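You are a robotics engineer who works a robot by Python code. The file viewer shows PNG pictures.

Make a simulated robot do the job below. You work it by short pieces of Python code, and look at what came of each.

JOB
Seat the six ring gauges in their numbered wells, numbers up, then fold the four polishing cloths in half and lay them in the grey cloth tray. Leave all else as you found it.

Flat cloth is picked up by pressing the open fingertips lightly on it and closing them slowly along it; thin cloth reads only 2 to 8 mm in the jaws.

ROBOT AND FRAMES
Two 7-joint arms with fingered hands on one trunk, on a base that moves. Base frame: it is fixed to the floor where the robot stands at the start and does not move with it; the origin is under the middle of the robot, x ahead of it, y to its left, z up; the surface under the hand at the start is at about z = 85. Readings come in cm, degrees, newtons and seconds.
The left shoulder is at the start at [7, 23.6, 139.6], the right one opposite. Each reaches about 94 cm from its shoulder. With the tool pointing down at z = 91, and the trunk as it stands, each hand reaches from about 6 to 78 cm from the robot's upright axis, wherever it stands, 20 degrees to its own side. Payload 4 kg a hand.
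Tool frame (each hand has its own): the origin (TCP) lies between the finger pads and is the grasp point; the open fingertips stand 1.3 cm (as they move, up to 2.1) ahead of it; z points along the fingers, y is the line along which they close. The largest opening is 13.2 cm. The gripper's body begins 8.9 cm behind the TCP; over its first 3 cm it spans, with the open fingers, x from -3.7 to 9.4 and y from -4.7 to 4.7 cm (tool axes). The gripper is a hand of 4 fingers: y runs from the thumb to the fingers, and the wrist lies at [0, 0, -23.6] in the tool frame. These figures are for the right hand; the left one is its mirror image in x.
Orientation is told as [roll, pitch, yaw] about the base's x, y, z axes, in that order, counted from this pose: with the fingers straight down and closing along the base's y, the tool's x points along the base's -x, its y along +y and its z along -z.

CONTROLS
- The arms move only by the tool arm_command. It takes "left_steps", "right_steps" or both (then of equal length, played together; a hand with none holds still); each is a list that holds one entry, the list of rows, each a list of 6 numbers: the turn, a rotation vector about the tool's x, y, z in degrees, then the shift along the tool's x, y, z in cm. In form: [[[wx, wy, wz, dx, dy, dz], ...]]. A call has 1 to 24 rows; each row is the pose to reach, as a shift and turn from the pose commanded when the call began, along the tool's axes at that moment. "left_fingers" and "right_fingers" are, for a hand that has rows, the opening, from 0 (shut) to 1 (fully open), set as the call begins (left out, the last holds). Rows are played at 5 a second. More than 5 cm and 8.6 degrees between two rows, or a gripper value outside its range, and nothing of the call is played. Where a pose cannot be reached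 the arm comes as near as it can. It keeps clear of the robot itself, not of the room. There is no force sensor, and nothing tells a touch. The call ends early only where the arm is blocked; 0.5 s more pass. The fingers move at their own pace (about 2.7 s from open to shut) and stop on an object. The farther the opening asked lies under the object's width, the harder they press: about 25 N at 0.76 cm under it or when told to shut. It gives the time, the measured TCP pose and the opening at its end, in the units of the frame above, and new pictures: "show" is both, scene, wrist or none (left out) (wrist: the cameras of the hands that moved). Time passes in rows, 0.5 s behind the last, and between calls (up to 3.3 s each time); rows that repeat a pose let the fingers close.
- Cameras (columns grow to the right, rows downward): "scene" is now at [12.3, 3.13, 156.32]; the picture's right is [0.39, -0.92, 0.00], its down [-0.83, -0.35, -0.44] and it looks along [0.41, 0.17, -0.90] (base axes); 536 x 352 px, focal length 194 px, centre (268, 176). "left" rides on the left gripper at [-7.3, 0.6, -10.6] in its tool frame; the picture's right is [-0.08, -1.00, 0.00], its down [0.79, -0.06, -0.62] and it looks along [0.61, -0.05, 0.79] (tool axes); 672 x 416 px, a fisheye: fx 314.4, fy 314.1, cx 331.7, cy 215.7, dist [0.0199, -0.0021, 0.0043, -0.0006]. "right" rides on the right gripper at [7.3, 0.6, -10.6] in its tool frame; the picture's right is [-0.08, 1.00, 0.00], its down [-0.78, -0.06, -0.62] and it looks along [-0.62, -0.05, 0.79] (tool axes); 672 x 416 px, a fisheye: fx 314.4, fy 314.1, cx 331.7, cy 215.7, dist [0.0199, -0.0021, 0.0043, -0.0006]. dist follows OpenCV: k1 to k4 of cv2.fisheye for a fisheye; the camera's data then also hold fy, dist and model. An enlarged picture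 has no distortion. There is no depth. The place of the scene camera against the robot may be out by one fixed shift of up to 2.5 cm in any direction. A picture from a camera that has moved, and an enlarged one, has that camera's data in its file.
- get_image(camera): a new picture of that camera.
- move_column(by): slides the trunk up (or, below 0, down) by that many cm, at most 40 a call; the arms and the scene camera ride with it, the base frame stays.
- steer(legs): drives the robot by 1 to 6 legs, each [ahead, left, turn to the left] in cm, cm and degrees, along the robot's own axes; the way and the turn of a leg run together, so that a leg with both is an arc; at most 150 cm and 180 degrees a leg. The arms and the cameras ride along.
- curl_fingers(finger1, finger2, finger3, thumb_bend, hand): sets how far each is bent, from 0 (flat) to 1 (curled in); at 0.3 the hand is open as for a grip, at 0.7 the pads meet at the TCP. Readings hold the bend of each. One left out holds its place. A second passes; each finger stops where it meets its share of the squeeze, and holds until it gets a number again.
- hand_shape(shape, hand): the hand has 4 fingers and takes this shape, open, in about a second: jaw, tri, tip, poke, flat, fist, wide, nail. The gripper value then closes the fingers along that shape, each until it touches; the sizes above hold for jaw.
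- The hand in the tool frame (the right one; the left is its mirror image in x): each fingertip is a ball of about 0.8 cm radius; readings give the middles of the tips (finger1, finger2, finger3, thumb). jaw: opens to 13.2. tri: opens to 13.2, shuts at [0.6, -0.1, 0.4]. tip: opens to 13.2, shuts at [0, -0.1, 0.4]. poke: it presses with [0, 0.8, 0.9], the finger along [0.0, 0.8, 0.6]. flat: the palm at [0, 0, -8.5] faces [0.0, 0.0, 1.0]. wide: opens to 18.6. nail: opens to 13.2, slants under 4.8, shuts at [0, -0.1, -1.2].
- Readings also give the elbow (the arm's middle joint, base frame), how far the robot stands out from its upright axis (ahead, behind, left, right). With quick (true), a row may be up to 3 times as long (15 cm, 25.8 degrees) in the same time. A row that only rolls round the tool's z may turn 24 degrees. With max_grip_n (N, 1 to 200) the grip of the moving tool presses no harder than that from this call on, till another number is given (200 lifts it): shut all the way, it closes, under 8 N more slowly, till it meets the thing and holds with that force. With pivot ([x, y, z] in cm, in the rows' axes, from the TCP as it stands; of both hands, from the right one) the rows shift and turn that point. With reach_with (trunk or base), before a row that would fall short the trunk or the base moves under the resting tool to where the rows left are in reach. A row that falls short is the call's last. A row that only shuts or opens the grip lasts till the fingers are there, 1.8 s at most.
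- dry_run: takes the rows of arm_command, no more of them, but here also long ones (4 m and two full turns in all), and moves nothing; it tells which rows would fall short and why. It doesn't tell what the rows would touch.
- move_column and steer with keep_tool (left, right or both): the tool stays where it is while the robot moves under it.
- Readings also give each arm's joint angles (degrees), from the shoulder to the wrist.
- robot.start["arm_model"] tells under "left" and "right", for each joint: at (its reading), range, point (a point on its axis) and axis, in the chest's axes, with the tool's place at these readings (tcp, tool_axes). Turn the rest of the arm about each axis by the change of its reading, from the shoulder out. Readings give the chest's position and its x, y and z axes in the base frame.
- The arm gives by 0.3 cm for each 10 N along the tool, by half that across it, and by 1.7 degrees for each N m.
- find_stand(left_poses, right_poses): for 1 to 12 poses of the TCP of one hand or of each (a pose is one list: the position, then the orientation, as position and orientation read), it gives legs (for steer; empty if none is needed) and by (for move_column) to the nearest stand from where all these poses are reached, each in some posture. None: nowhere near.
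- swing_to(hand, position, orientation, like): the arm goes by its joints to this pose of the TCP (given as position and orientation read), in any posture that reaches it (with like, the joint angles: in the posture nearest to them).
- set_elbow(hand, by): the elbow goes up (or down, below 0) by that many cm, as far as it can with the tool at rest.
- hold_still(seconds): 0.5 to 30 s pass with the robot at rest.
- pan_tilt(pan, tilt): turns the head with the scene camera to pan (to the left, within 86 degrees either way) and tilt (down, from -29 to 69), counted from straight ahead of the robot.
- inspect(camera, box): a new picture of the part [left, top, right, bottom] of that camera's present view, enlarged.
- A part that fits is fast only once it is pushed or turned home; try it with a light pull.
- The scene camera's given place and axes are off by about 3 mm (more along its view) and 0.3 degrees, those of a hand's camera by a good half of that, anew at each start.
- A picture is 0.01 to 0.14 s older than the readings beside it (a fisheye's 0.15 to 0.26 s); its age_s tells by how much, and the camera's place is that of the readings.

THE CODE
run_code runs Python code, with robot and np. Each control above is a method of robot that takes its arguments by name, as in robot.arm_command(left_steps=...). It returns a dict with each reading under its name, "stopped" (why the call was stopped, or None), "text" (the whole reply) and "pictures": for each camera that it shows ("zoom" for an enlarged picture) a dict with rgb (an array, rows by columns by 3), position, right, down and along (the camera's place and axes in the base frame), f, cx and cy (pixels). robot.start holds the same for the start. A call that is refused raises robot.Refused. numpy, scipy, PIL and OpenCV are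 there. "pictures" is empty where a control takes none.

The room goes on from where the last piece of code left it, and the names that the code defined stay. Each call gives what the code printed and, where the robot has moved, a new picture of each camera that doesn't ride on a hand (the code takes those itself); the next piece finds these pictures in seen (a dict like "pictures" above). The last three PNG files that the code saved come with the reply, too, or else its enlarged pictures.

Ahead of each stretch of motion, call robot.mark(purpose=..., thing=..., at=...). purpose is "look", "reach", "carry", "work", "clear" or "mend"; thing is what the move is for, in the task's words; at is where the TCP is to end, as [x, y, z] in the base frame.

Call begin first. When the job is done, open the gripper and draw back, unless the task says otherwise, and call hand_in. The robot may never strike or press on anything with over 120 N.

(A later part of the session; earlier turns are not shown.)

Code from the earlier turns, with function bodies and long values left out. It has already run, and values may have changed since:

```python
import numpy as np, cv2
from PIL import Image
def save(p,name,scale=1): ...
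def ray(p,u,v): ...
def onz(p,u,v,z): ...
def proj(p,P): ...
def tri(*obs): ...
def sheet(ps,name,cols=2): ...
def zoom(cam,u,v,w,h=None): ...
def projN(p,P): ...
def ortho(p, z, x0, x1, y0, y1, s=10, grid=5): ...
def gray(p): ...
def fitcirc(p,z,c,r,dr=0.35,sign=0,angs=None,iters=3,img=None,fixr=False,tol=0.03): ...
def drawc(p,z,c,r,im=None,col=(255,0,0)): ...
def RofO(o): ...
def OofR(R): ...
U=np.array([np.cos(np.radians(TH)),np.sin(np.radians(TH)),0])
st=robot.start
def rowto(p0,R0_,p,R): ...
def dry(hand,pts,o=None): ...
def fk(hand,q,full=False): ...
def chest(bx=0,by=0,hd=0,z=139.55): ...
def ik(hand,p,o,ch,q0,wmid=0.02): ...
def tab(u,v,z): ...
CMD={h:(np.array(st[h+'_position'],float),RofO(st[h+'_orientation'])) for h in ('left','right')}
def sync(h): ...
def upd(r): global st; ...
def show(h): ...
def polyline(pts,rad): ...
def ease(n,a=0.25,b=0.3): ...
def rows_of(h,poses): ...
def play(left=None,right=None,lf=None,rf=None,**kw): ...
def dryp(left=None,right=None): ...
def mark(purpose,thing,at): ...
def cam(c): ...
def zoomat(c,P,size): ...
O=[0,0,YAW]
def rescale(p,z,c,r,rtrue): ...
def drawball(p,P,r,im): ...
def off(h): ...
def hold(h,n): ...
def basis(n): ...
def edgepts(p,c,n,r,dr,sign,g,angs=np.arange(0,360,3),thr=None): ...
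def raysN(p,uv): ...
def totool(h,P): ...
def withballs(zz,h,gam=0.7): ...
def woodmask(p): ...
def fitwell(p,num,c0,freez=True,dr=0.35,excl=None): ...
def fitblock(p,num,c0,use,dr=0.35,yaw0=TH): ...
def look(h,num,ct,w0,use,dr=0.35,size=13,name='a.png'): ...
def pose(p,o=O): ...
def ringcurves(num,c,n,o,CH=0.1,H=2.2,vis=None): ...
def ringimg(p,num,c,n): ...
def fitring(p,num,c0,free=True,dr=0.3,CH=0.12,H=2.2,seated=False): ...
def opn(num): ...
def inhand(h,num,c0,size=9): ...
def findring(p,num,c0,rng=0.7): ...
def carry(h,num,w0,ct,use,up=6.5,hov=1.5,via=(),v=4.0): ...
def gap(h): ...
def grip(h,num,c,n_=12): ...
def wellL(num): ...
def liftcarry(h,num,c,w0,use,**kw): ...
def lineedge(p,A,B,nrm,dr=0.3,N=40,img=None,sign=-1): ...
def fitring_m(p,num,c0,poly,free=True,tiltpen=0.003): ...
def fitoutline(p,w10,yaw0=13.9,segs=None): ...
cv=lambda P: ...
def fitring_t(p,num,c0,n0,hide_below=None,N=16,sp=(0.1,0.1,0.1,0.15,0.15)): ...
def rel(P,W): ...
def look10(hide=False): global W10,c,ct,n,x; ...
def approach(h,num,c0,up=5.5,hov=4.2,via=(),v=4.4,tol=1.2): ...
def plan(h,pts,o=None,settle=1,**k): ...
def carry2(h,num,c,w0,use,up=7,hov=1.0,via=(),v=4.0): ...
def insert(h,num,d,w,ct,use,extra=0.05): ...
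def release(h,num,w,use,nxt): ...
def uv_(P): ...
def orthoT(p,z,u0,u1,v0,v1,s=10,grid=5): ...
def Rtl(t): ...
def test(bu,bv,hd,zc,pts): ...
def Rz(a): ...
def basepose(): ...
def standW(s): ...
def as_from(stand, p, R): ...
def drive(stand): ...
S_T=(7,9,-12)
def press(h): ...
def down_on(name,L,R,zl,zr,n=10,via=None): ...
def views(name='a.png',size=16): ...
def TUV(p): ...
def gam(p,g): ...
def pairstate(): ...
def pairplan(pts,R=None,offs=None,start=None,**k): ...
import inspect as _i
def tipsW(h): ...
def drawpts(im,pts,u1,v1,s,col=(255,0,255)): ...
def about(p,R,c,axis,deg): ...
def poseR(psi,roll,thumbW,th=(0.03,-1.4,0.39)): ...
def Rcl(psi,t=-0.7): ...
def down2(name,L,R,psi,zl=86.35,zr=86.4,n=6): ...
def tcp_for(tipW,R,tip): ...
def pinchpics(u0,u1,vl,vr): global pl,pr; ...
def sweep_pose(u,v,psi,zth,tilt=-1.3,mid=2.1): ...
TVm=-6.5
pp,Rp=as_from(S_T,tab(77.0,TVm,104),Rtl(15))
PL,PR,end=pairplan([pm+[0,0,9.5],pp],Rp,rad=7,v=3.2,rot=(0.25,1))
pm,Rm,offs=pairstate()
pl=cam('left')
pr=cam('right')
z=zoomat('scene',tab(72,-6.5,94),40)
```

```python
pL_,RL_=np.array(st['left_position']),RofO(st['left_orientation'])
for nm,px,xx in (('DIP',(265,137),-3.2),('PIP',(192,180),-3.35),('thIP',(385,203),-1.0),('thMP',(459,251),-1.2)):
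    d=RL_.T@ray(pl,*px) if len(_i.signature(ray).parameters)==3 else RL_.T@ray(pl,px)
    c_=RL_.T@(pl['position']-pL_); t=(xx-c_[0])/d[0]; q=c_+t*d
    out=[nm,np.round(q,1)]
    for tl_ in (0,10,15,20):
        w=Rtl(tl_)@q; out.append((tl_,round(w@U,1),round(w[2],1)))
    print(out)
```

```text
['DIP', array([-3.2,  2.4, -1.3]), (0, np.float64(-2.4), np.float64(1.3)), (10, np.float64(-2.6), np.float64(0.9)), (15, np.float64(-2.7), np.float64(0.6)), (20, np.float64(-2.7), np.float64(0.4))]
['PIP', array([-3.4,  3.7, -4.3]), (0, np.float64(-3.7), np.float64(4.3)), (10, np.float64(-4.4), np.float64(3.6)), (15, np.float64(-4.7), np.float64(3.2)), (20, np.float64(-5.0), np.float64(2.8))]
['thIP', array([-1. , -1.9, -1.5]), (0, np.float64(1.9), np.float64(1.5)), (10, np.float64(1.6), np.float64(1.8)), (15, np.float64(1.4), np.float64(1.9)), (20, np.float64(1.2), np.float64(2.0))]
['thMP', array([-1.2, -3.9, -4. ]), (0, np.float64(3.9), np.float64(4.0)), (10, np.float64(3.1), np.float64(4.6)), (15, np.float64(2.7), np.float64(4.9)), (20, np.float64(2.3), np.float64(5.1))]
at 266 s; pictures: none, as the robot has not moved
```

```python
TVm=-7.7
mark('carry','blue polishing cloth',tab(65.7,TVm+8.4,88.9))
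PL,PR,end=pairplan([tab(76.2,TVm,98.0),tab(66.0,TVm,88.9)],Rtl(15),rad=3,v=2.0,a=0.2,b=0.25,rot=(0,0.4))
print(len(PL)); dryp(PL,PR)
r=play(left=PL,right=PR); show('left'); show('right'); print(gap('left'),gap('right'))
pl=cam('left'); pr=cam('right'); sheet([pl,pr],'lr.png')
z=zoomat('scene',tab(70,-6.5,88),36); save(z,'z.png',1.5)
sheet([orthoT(pl,86.3,58,82,-8,12,s=26,grid=2),orthoT(pr,86.3,58,82,-25,-5,s=26,grid=2)],'a.png',2)
```

```text
14
14 rows: every row is in reach
left fingertips at the last pose, as now bent (base frame): [[62.7, 18.1, 88.2], [63.0, 15.8, 88.0], [63.7, 13.6, 88.2], [64.7, 16.2, 88.7]]
right fingertips at the last pose, as now bent (base frame): [[68.4, -2.4, 88.5], [67.7, -0.3, 88.5], [67.3, 2.0, 88.5], [69.3, 0.1, 89.0]]
left pos [63.64, 16.02, 88.73] ori [-14.8, -0.1, 103.6] w 1.3 q [94.3, 7.2, -120.8, 83.2, -60.2, -7.4, -0.6]
   tips [[-2.32, 0.59, 0.37], [-0.05, 0.81, 0.55], [2.3, 0.62, 0.45], [-0.01, -0.92, 0.31]] bend [0.71, 0.7, 0.71, 0.69] | cmd [63.66 15.97 88.74] [-15.    0.  103.6]
right pos [68.25, -0.06, 89.03] ori [-14.9, -0.1, 103.5] w 1.32 q [95.6, 20.3, -123.5, 83.2, -49.7, -3.1, -38.3]
   tips [[2.31, 0.64, 0.49], [0.01, 0.8, 0.36], [-2.33, 0.61, 0.35], [-0.03, -1.05, 0.29]] bend [0.71, 0.7, 0.71, 0.69] | cmd [68.29 -0.13 89.06] [-15.   -0.  103.5]
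1.73 1.85
at 270 s; pictures: scene, lr.png, z.png, a.png
```

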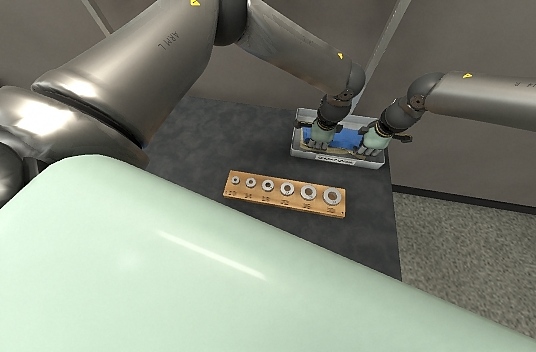

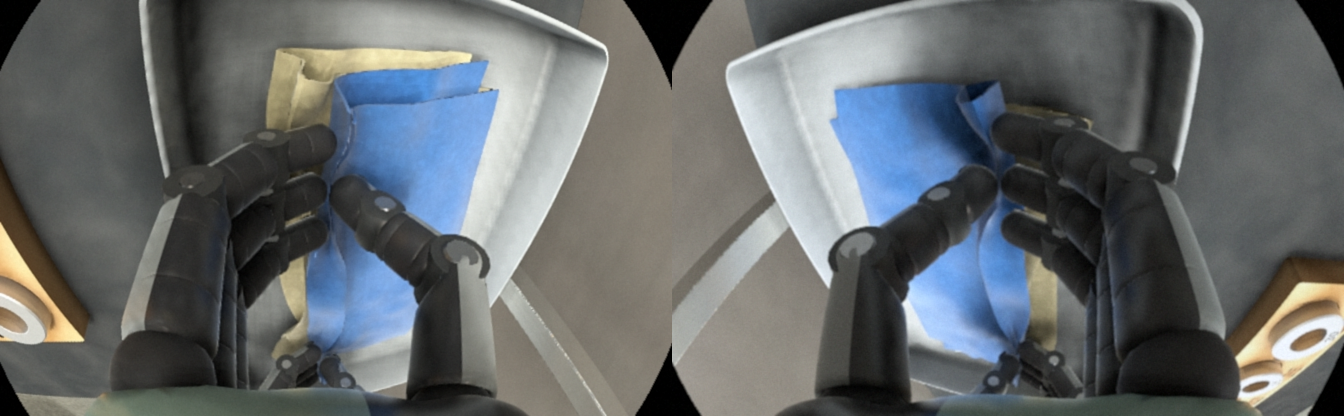

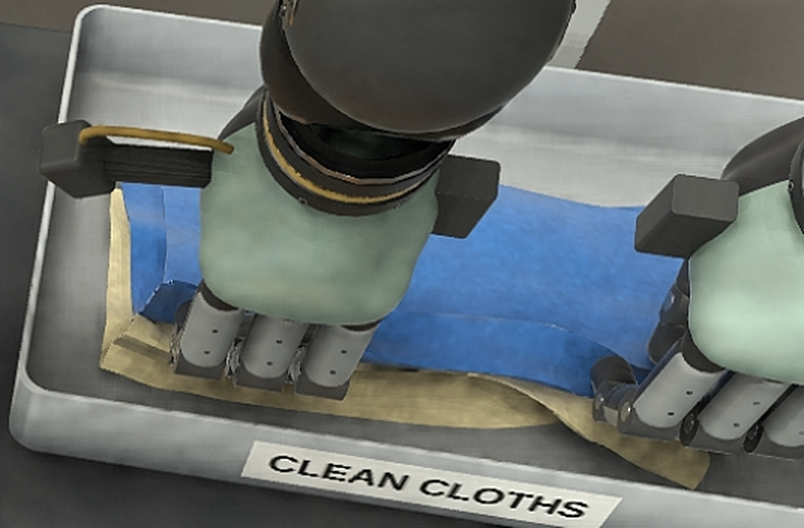

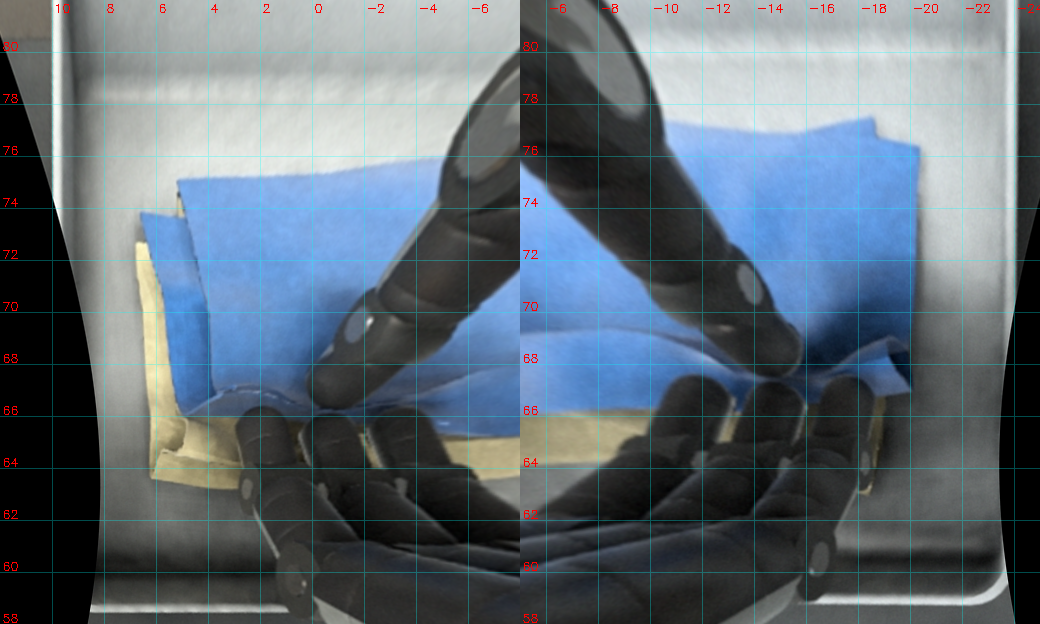

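```python
tl=tab(64.0,0.95,88.6); tr=tab(64.6,-16.35,88.75)
mark('carry','blue polishing cloth',tl)
r=play(left=plan('left',[tl],OofR(Rtl(6)),n=4),right=plan('right',[tr],OofR(Rtl(6)),n=4)); show('left'); show('right'); print(gap('left'),gap('right'),off('left'),off('right'))
pl=cam('left'); pr=cam('right'); sheet([pl,pr],'lr.png')
z=zoomat('scene',tab(68,-6.5,88),36); save(z,'z.png',1.5)
sheet([orthoT(pl,86.3,58,82,-8,12,s=26,grid=2),orthoT(pr,86.3,58,82,-25,-5,s=26,grid=2)],'a.png',2)
```

```text
left pos [61.94, 15.82, 88.62] ori [-5.8, 0.0, 103.6] w 1.3 q [93.4, 7.8, -119.1, 79.3, -61.8, 2.4, -4.7]
   tips [[-2.32, 0.59, 0.37], [-0.05, 0.81, 0.55], [2.3, 0.62, 0.45], [-0.01, -0.92, 0.31]] bend [0.71, 0.7, 0.71, 0.69] | cmd [62.01 15.86 88.6 ] [ -6.    0.  103.5]
right pos [66.58, -0.76, 88.74] ori [-6.0, -0.1, 103.5] w 1.32 q [95.3, 17.3, -123.5, 77.3, -55.5, 6.9, -40.2]
   tips [[2.31, 0.64, 0.49], [0.01, 0.8, 0.36], [-2.33, 0.61, 0.35], [-0.03, -1.05, 0.29]] bend [0.71, 0.7, 0.71, 0.69] | cmd [66.63 -0.82 88.75] [ -6.    0.  103.5]
1.73 1.85 [ 0.06990181  0.04425471 -0.02      ] [ 0.05192856 -0.05767769  0.01      ]
at 271 s; pictures: scene, lr.png, z.png, a.png
```

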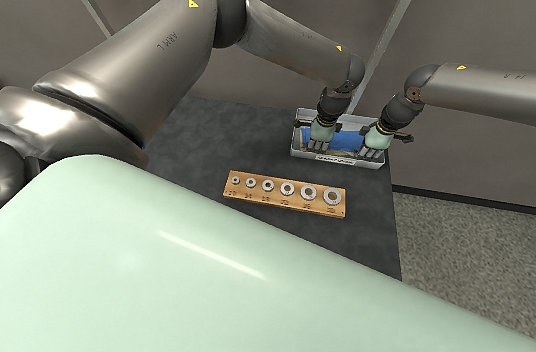

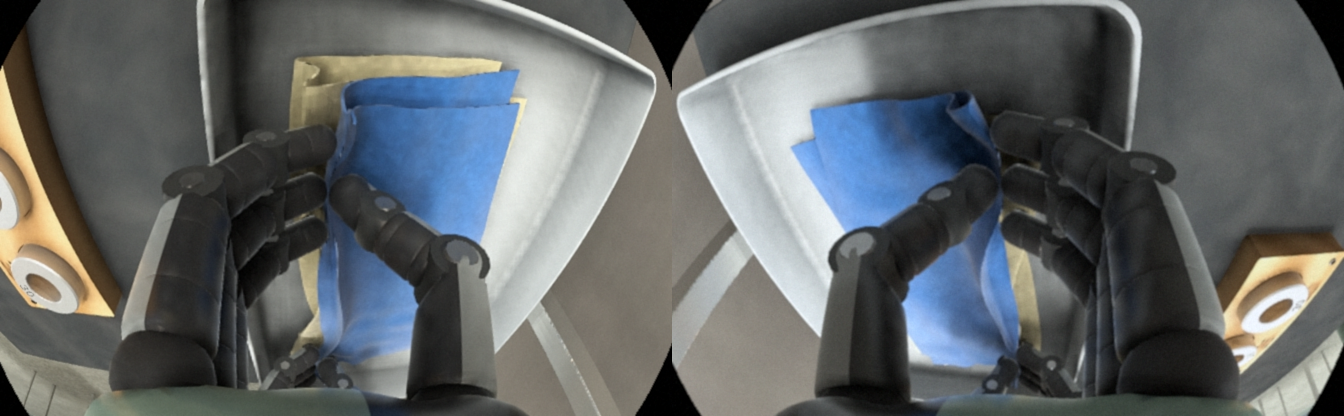

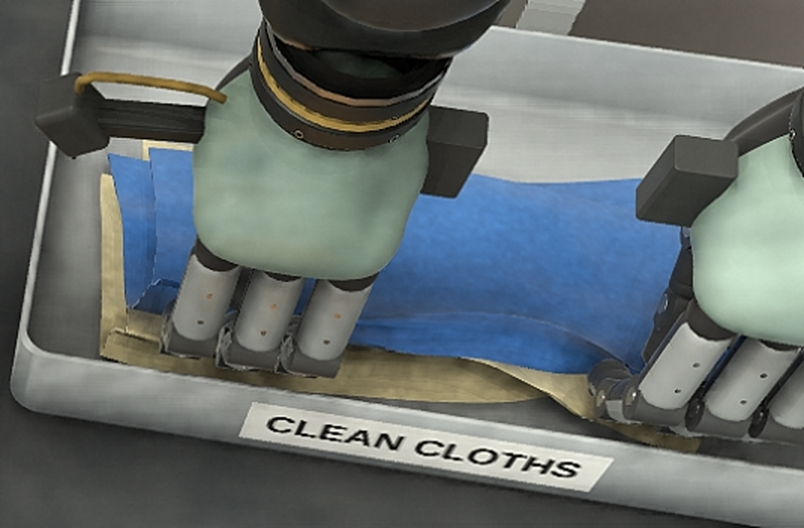

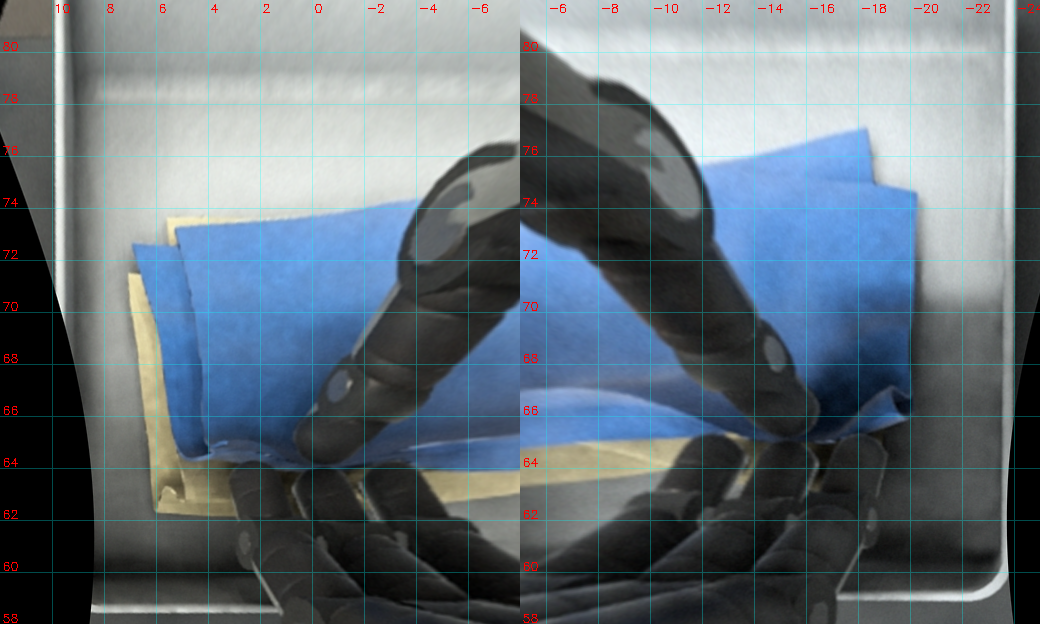

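```python
mark('clear','blue polishing cloth',tab(66,1,100))
def release_rows(h,up=11.5):
    p_,R_=CMD[h]
    P=[(p_+[0,0,0.2]+0.3*U,R_),(p_+[0,0,0.4]+0.6*U,R_),(p_+[0,0,0.8]+0.8*U,R_)]
    return P+plan(h,[p_+[0,0,up]+1.5*U],O,start=P[-1],n=5,a=0.45)
r=play(left=release_rows('left'),right=release_rows('right'),lf=0.14,rf=0.14); show('left'); show('right')
pl=cam('left'); pr=cam('right'); sheet([pl,pr],'lr.png')
z=zoomat('scene',tab(68,-6.5,87),34); save(z,'z.png',1.5)
sheet([orthoT(pl,86.5,58,82,-12,12,s=26,grid=2),orthoT(pr,86.5,58,82,-25,-1,s=26,grid=2)],'a.png',2)
```

```text
left pos [63.43, 16.24, 100.12] ori [-0.1, 0.2, 103.5] w 1.76 q [103.1, 8.9, -113.4, 76.0, -72.0, 17.4, -10.3]
   tips [[-2.27, 1.74, 0.54], [-0.06, 1.69, 0.57], [2.29, 1.66, 0.48], [0.01, -1.87, 0.34]] bend [0.65, 0.64, 0.64, 0.65] | cmd [ 63.47  16.21 100.1 ] [  0.    0.  103.5]
right pos [68.05, -0.42, 100.26] ori [-0.1, -0.1, 103.6] w 1.89 q [105.3, 13.3, -121.0, 70.2, -68.6, 22.8, -45.3]
   tips [[2.29, 1.72, 0.61], [0.03, 1.67, 0.56], [-2.37, 1.7, 0.46], [0.01, -1.91, 0.35]] bend [0.65, 0.64, 0.65, 0.64] | cmd [ 68.09  -0.47 100.25] [  0.    0.  103.5]
at 273 s; pictures: scene, lr.png, z.png, a.png
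```

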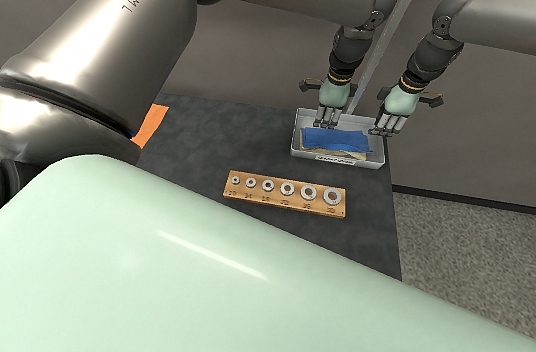

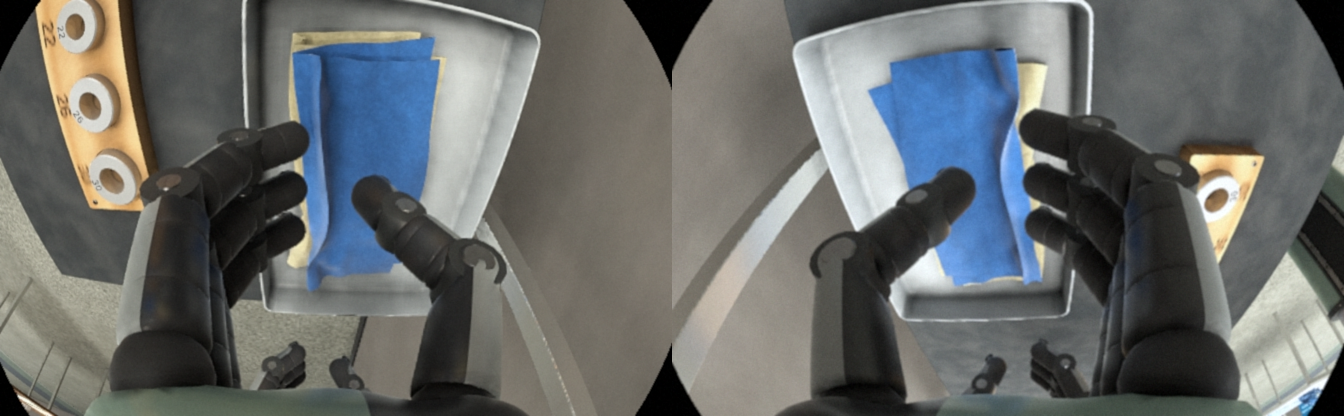

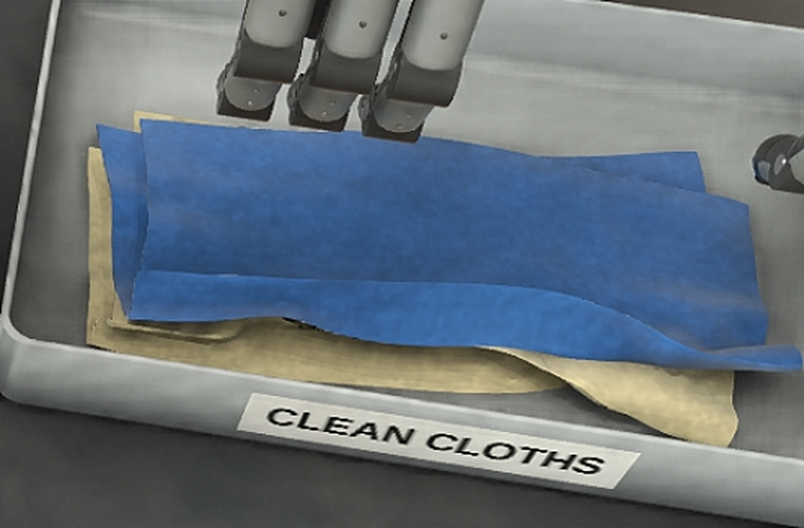

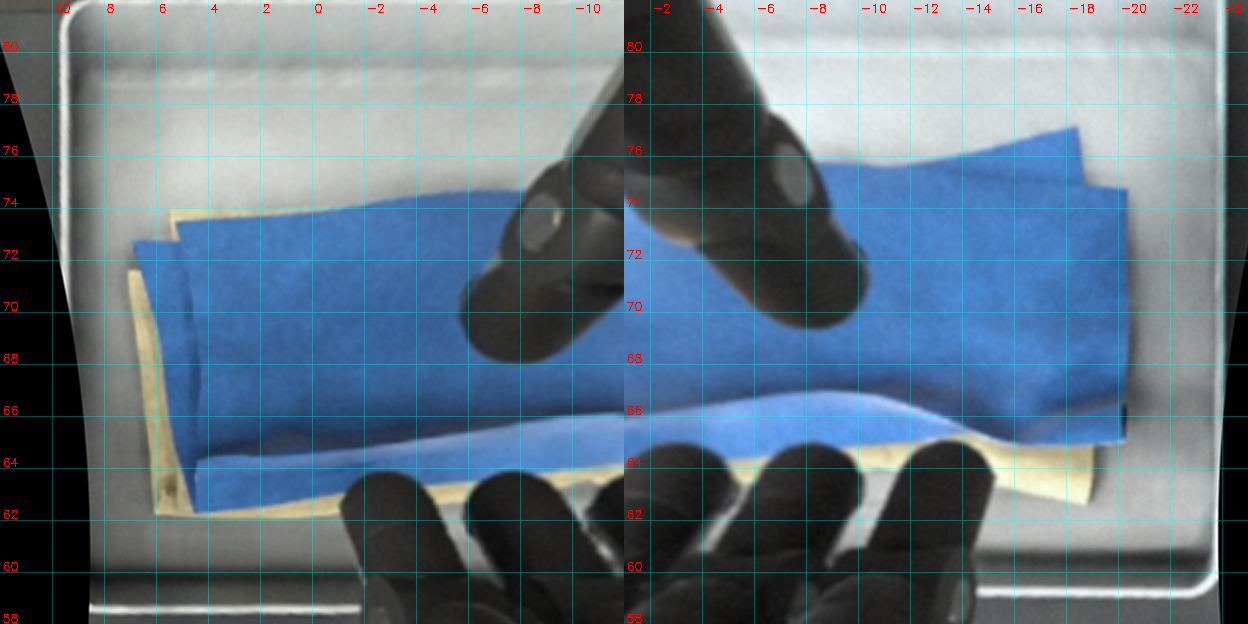

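```python
S_O=(2,62,13); W2=0.2
test(*S_O,131.5,[(63.5,78,86.4,0),(61.5,78,86.4,-2),(63.5,78,96,0),(63.5,78,104,10)])
Ro=Rcl(-3,0)
pL_,RL_=as_from(S_O,tab(63.5,86.5,96),Ro); pR_,RR_=as_from(S_O,tab(63.5,69.5,96),Ro)
print(uv_(pL_),uv_(pR_))
PL=plan('left',[pL_],OofR(RL_)); PR=plan('right',[pR_],OofR(RR_)); n_=max(len(PL),len(PR))-1
PL=plan('left',[pL_],OofR(RL_),n=n_,settle=0); PR=plan('right',[pR_],OofR(RR_),n=n_,settle=0)
dryp(PL,PR)
```

```text
(63.5, 78, 86.4, 0)  l [86, 4, -118, 47, -66, 16, -56] e0.0 r [87, 6, -117, 60, -65, 11, -20] e0.0
    (61.5, 78, 86.4, -2)  l [87, 6, -119, 53, -66, 16, -53] e0.0 r [88, 6, -117, 64, -65, 12, -17] e0.0
    (63.5, 78, 96, 0)  l [100, 7, -123, 59, -66, 24, -48] e0.0 r [101, 7, -122, 70, -65, 21, -12] e0.0
    (63.5, 78, 104, 10)  l [109, 16, -119, 79, -64, 15, -39] e0.0 r [113, 10, -121, 85, -65, 15, -3] e0.0
[72.5  5.1 96. ] [ 65.2 -10.3  96. ]
5 rows: every row is in reach
left fingertips at the last pose, as now bent (base frame): [[68.2, 24.5, 95.4], [67.7, 22.3, 95.4], [67.1, 20.1, 95.5], [71.1, 21.4, 95.6]]
right fingertips at the last pose, as now bent (base frame): [[63.6, 3.5, 95.4], [64.2, 5.7, 95.5], [64.8, 7.9, 95.5], [67.7, 4.8, 95.7]]
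at 273 s; pictures: scene
```

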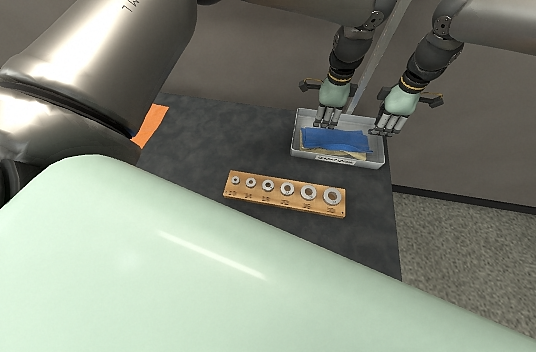

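```python
mark('reach','orange polishing cloth',tab(63.5,86.5,86.4))
r=play(left=PL,right=PR,lf=W2,rf=W2); r=drive(S_O); show('left'); show('right')
print(uv_(CMD['left'][0]),uv_(CMD['right'][0]))
pl=cam('left'); pr=cam('right')
a=orthoT(pl,85.2,47,80,62,95,s=22,grid=2); Image.fromarray(a).save('a.png')
b=orthoT(pr,85.2,47,80,62,95,s=22,grid=2); Image.fromarray(b).save('b.png')
sheet([pl,pr],'lr.png')
```

```text
leg [-4.1 53.2 25.3] stopped None at [ 1.7 63.4] 13.1 wanted (2, 62, 13)
left pos [41.26, 100.35, 95.99] ori [-0.1, 0.1, 100.8] w 2.48 q [102.1, 6.4, -127.2, 62.2, -62.4, 26.5, -47.3]
   tips [[-2.36, 2.13, 0.71], [-0.03, 2.16, 0.67], [2.3, 2.1, 0.47], [0.06, -2.34, 0.37]] bend [0.62, 0.62, 0.62, 0.62] | cmd [ 41.26 100.35  95.99] [-1.000e-01  1.000e-01  1.008e+02]
right pos [45.33, 83.78, 96.0] ori [0.2, 0.0, 100.9] w 2.67 q [99.0, 8.6, -115.8, 69.4, -69.8, 16.7, -12.5]
   tips [[2.26, 2.02, 0.54], [-0.02, 2.11, 0.51], [-2.32, 2.08, 0.54], [-0.02, -2.24, 0.27]] bend [0.62, 0.62, 0.62, 0.62] | cmd [45.33 83.78 96.  ] [  0.2   0.  100.9]
[63.5 87.9 96. ] [63.6 70.9 96. ]
at 278 s; pictures: scene, a.png, b.png, lr.png
```

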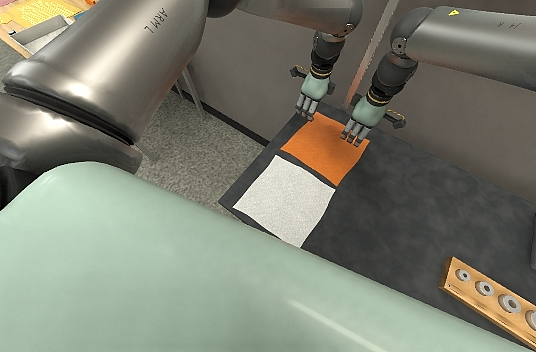

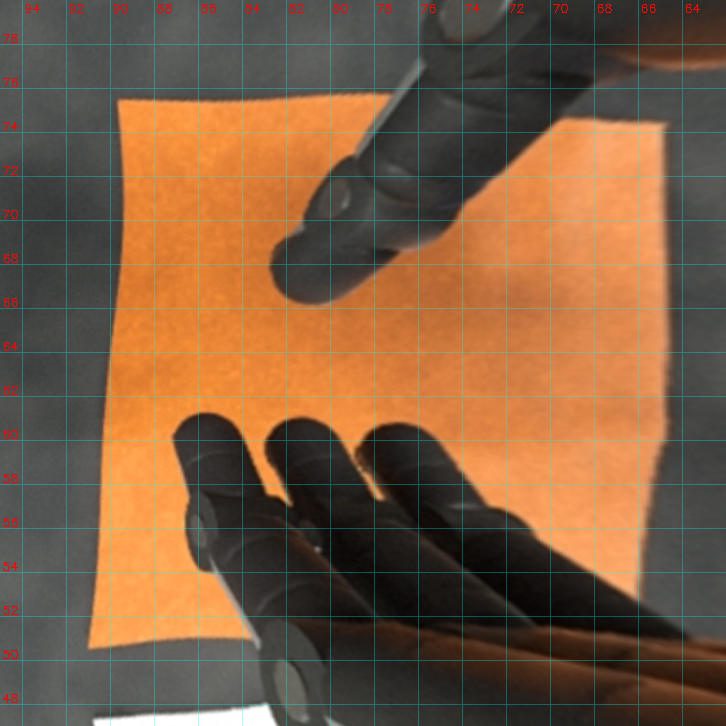

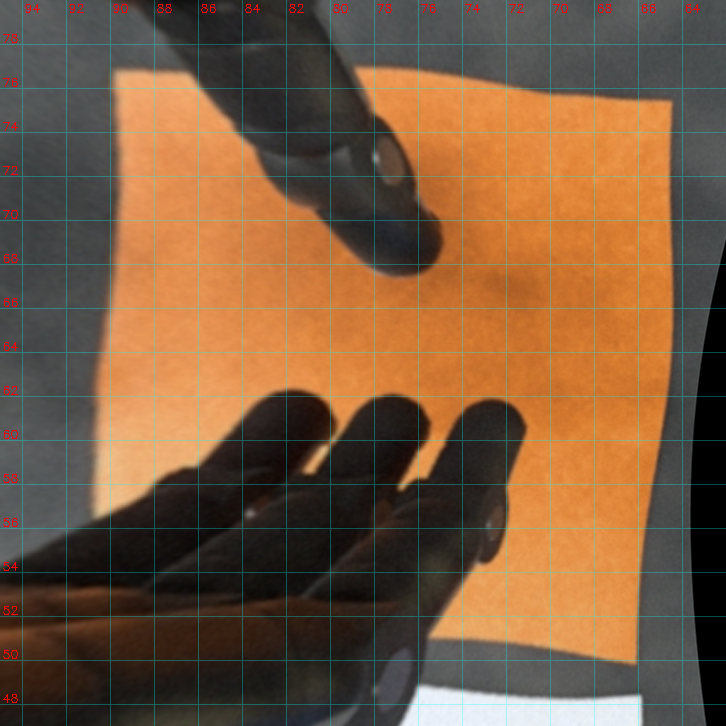

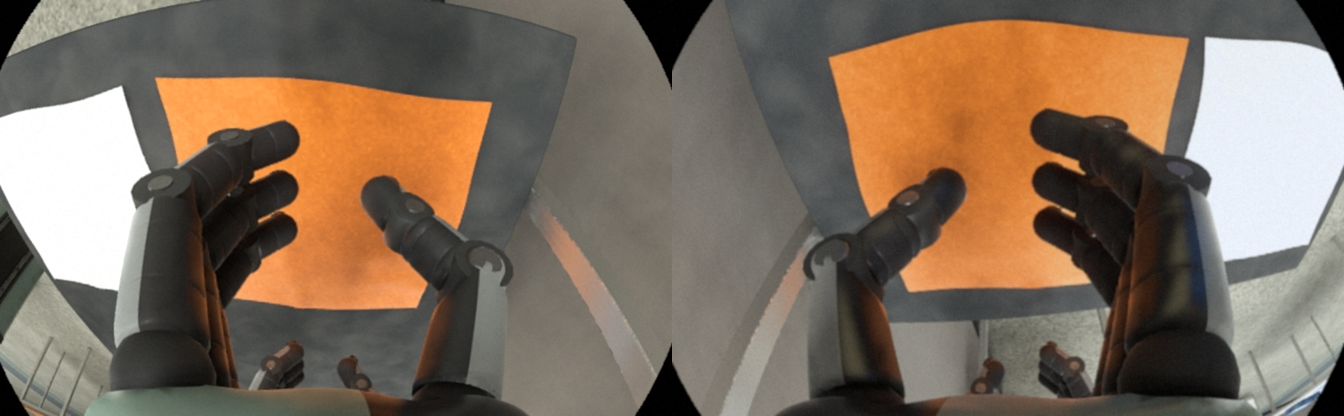

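```python
def thumb_on(u,v,psi,zth,tip,tilt=-4,ahead=2.4):
    R=Rcl(psi,tilt); d=-R[:,1]; d=np.array([d[0],d[1],0]); d/=np.linalg.norm(d)
    return tab(u,v,zth)+ahead*d-R@np.array(tip),R,d
tl,Rl,dd=thumb_on(63.0,86.4,-3.4,85.98,(0,-2.3,0.37)); tr,Rr,dd=thumb_on(63.0,69.8,-3.4,86.03,(0,-2.27,0.35))
mark('reach','orange polishing cloth',tl)
PL=plan('left',[tl+[0,0,4],tl],OofR(Rl),n=6,rad=3,b=0.6,rot=(0,0.6)); PR=plan('right',[tr+[0,0,4],tr],OofR(Rr),n=6,rad=3,b=0.6,rot=(0,0.6))
r=play(left=PL,right=PR); show('left'); show('right'); print('press',round(press('left'),2),round(press('right'),2))
print([np.round(uv_(t),1) for t in tipsW('left')],[np.round(uv_(t),1) for t in tipsW('right')])
print([round(t[2],2) for t in tipsW('left')],[round(t[2],2) for t in tipsW('right')])
pl=cam('left'); pr=cam('right'); sheet([pl,pr],'lr.png'); pl0,pr0=pl,pr
sheet([orthoT(pl,85.2,47,79,78,94,s=20,grid=2),orthoT(pr,85.2,47,79,62,78,s=20,grid=2)],'a.png',2)
```

```text
left pos [41.37, 98.72, 86.64] ori [3.9, -0.2, 100.1] w 2.51 q [88.0, -2.6, -128.2, 41.9, -64.5, 27.7, -56.1]
   tips [[-2.36, 2.13, 0.71], [-0.03, 2.16, 0.67], [2.3, 2.1, 0.47], [0.06, -2.34, 0.37]] bend [0.62, 0.62, 0.62, 0.62] | cmd [41.22 98.74 86.51] [  4.    0.  100.1]
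right pos [45.21, 82.65, 86.73] ori [3.5, -0.1, 100.1] w 2.7 q [89.3, 6.3, -119.5, 60.1, -64.3, 16.9, -16.4]
   tips [[2.26, 2.02, 0.54], [-0.02, 2.11, 0.51], [-2.32, 2.08, 0.54], [0.02, -2.15, 0.36]] bend [0.62, 0.62, 0.62, 0.62] | cmd [45.12 82.61 86.54] [  4.    0.  100.1]
press 0.13 0.19
[array([61.2, 88.8, 86.1]), array([61.1, 86.5, 86.1]), array([61. , 84.2, 86.3]), array([65.6, 86.1, 86.1])] [array([61.1, 67.7, 86.3]), array([61.1, 70. , 86.3]), array([61.3, 72.3, 86.3]), array([65.4, 69.7, 86.2])]
[np.float64(86.08), np.float64(86.12), np.float64(86.31), np.float64(86.11)] [np.float64(86.31), np.float64(86.35), np.float64(86.32), np.float64(86.24)]
at 280 s; pictures: scene, lr.png, a.png
```

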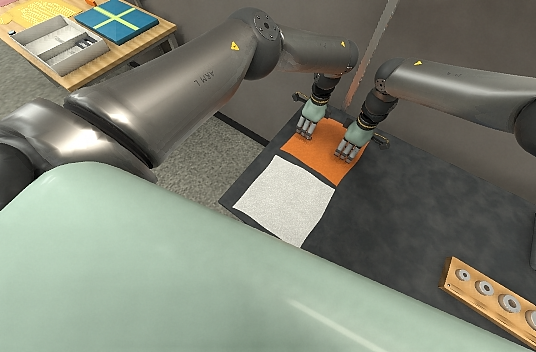

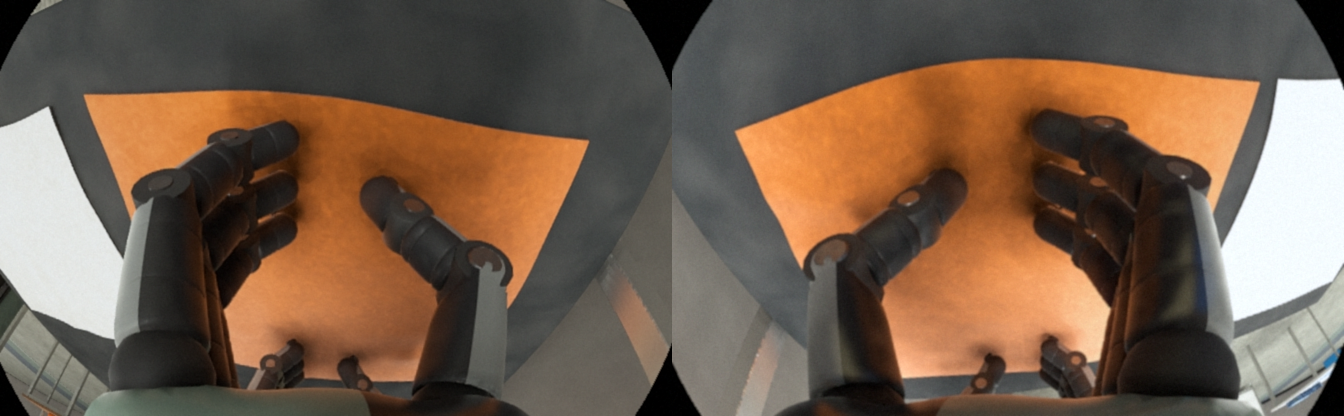

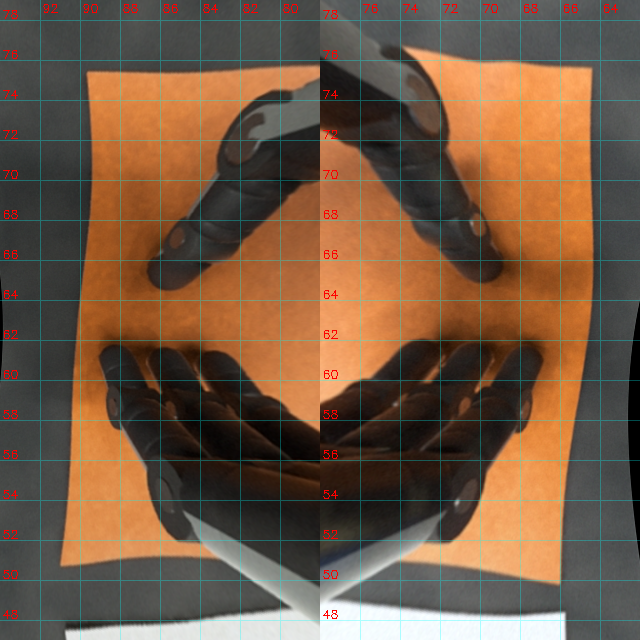

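```python
mark('work','orange polishing cloth',tl-2.1*dd)
tl2,Rl2,_=thumb_on(63.0,86.4,-3.4,86.0,(0,-2.3,0.37),tilt=-5.5,ahead=0.3); tr2,Rr2,_=thumb_on(63.0,69.8,-3.4,86.10,(0,-2.27,0.35),tilt=-4.5,ahead=0.3)
r=play(left=plan('left',[tl2],OofR(Rl2),n=4,rot=(0,0.4)),right=plan('right',[tr2],OofR(Rr2),n=4,rot=(0,0.4))); show('left'); show('right'); print('press',round(press('left'),2),round(press('right'),2))
pinchpics(47,79,86,70)
z1=zoomat('right',tab(62,85,86),12); z2=zoomat('left',tab(62,71,86),12); sheet([gam(z1,0.8),gam(z2,0.8)],'lr.png')
```

```text
left pos [39.31, 98.31, 86.68] ori [5.4, 0.0, 100.1] w 2.51 q [89.3, 1.4, -125.3, 50.1, -65.5, 24.2, -53.8]
   tips [[-2.36, 2.13, 0.71], [-0.03, 2.16, 0.67], [2.3, 2.1, 0.47], [-0.03, -2.16, 0.36]] bend [0.62, 0.62, 0.62, 0.62] | cmd [39.17 98.38 86.59] [  5.5   0.  100.1]
right pos [43.29, 82.23, 86.75] ori [3.8, -0.2, 100.0] w 2.62 q [89.5, 8.5, -117.8, 66.3, -64.6, 13.9, -13.3]
   tips [[2.26, 2.02, 0.54], [-0.02, 2.11, 0.51], [-2.32, 2.08, 0.54], [0.02, -2.15, 0.36]] bend [0.62, 0.62, 0.62, 0.62] | cmd [43.06 82.24 86.63] [  4.5   0.  100.1]
press 0.09 0.12
at 282 s; pictures: scene, b.png, a.png, lr.png
```

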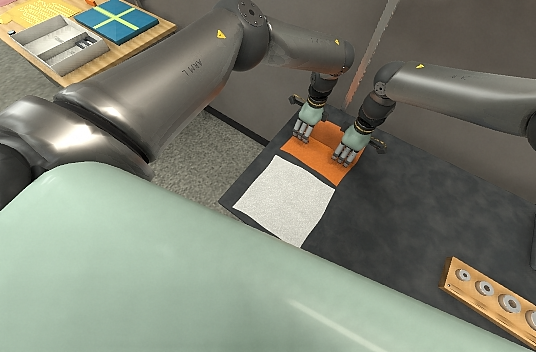

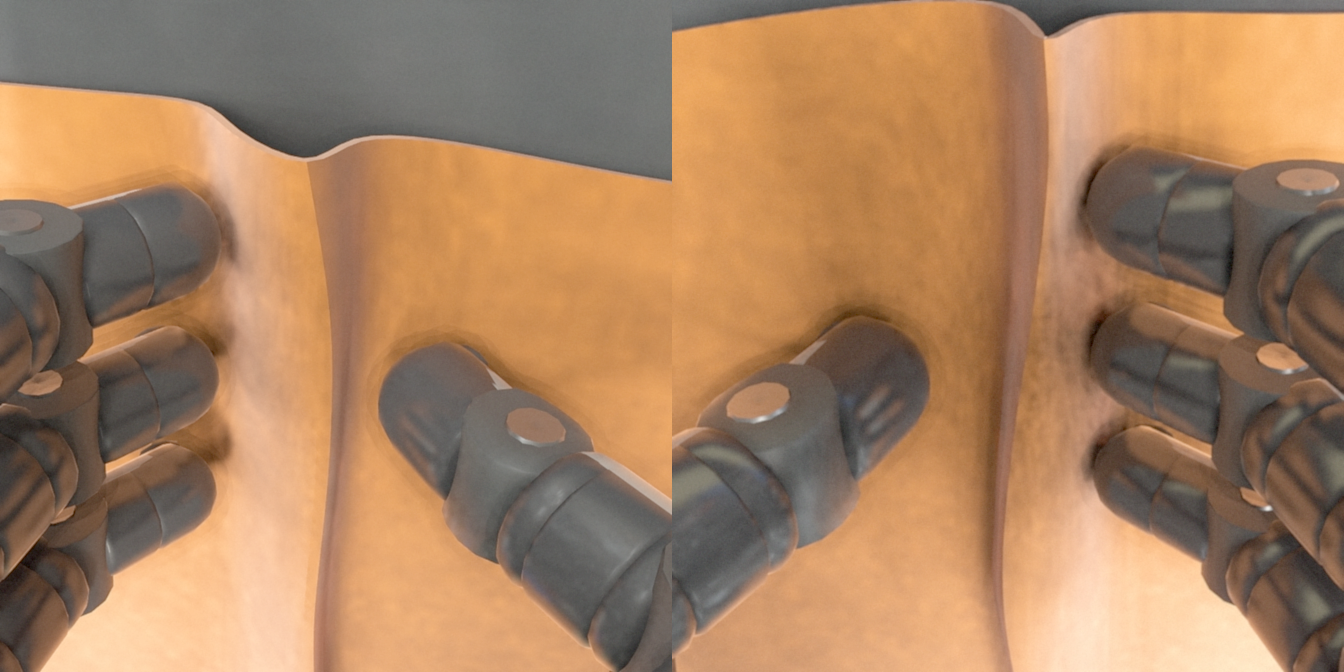

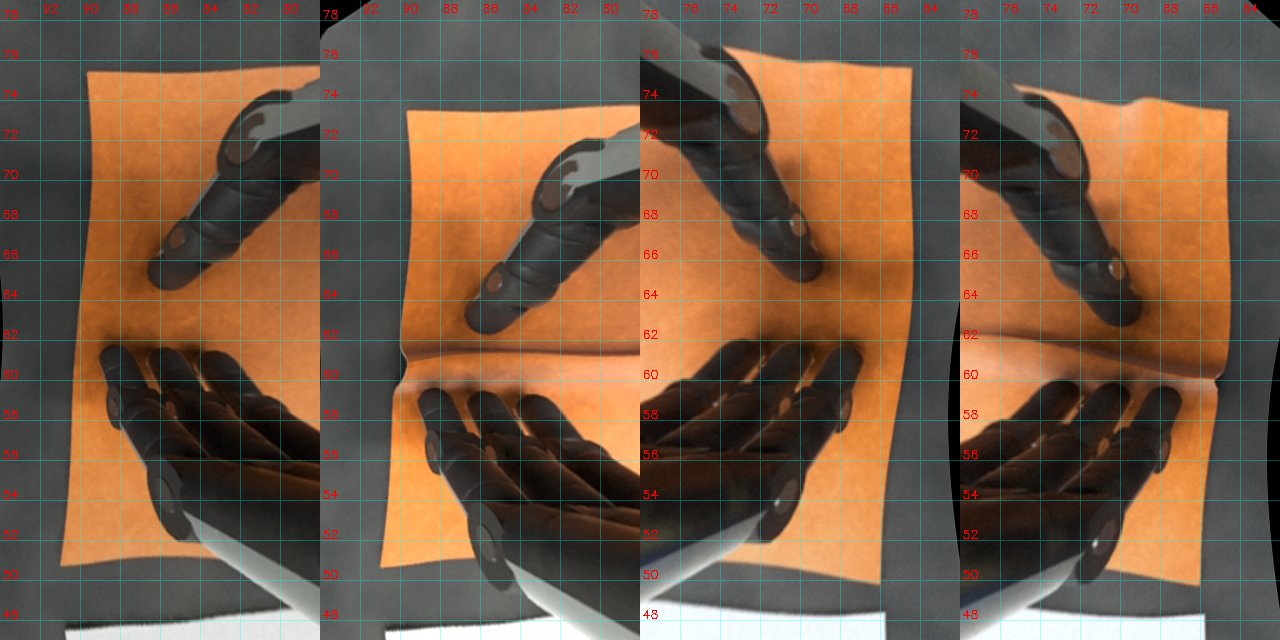

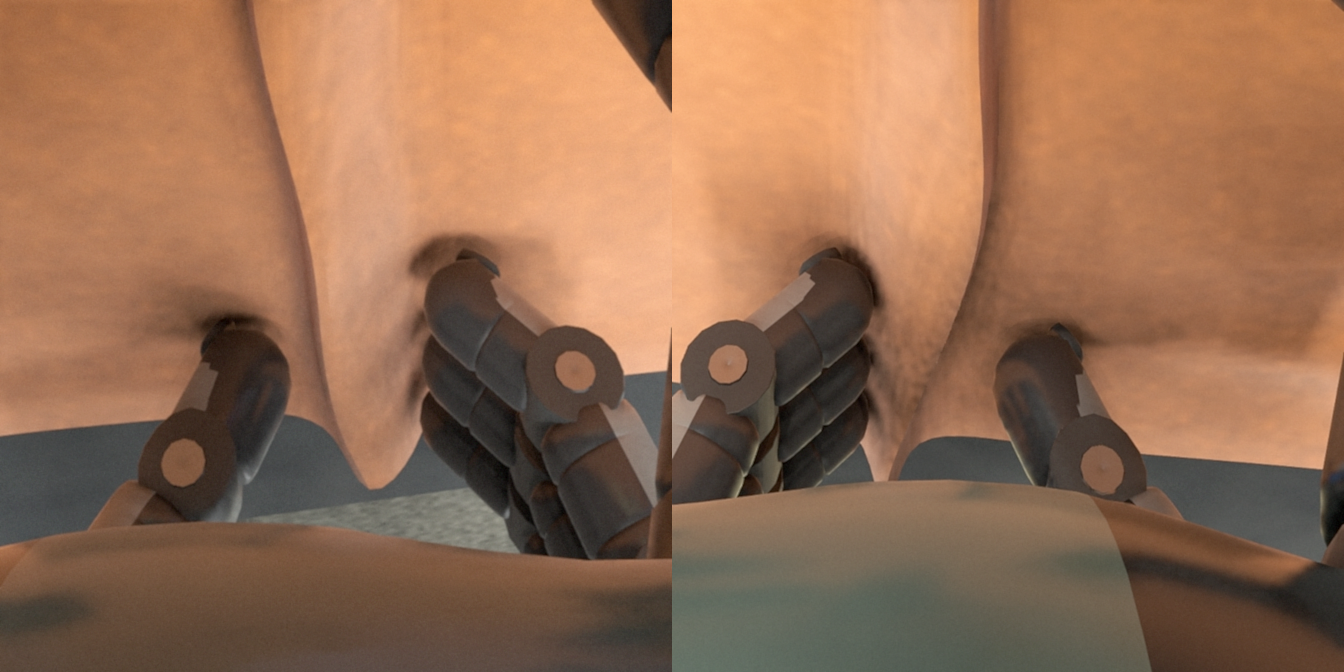

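```python
def pinch():
    for h in ('left','right'):
        r=upd(robot.curl_fingers(finger1=0.712,finger2=0.722,finger3=0.712,thumb_bend=0.722,hand=h))
    show('left'); show('right'); print('press',round(press('left'),2),round(press('right'),2),gap('left'),gap('right'))
pinch()
pinchpics(47,79,86,70)
z1=zoomat('right',tab(61,85,86),12); z2=zoomat('left',tab(61,71,86),12); sheet([gam(z1,0.8),gam(z2,0.8)],'lr.png')
```

```text
left pos [39.22, 98.34, 86.67] ori [5.5, 0.0, 100.1] w 1.3 q [89.2, 1.3, -125.4, 49.9, -65.6, 24.3, -53.9]
   tips [[-2.32, 0.68, 0.48], [0.05, 0.81, 0.45], [2.36, 0.69, 0.52], [-0.01, -0.94, 0.3]] bend [0.71, 0.7, 0.71, 0.69] | cmd [39.17 98.38 86.59] [  5.5   0.  100.1]
right pos [43.09, 82.19, 86.71] ori [4.2, -0.1, 100.1] w 1.3 q [89.4, 8.4, -117.8, 66.1, -64.7, 14.3, -13.4]
   tips [[2.31, 0.67, 0.42], [0.0, 0.79, 0.44], [-2.24, 0.69, 0.42], [-0.07, -0.91, 0.24]] bend [0.71, 0.7, 0.71, 0.7] | cmd [43.06 82.24 86.63] [  4.5   0.  100.1]
press 0.08 0.08 1.75 1.7000000000000002
at 284 s; pictures: scene, b.png, a.png, lr.png
```

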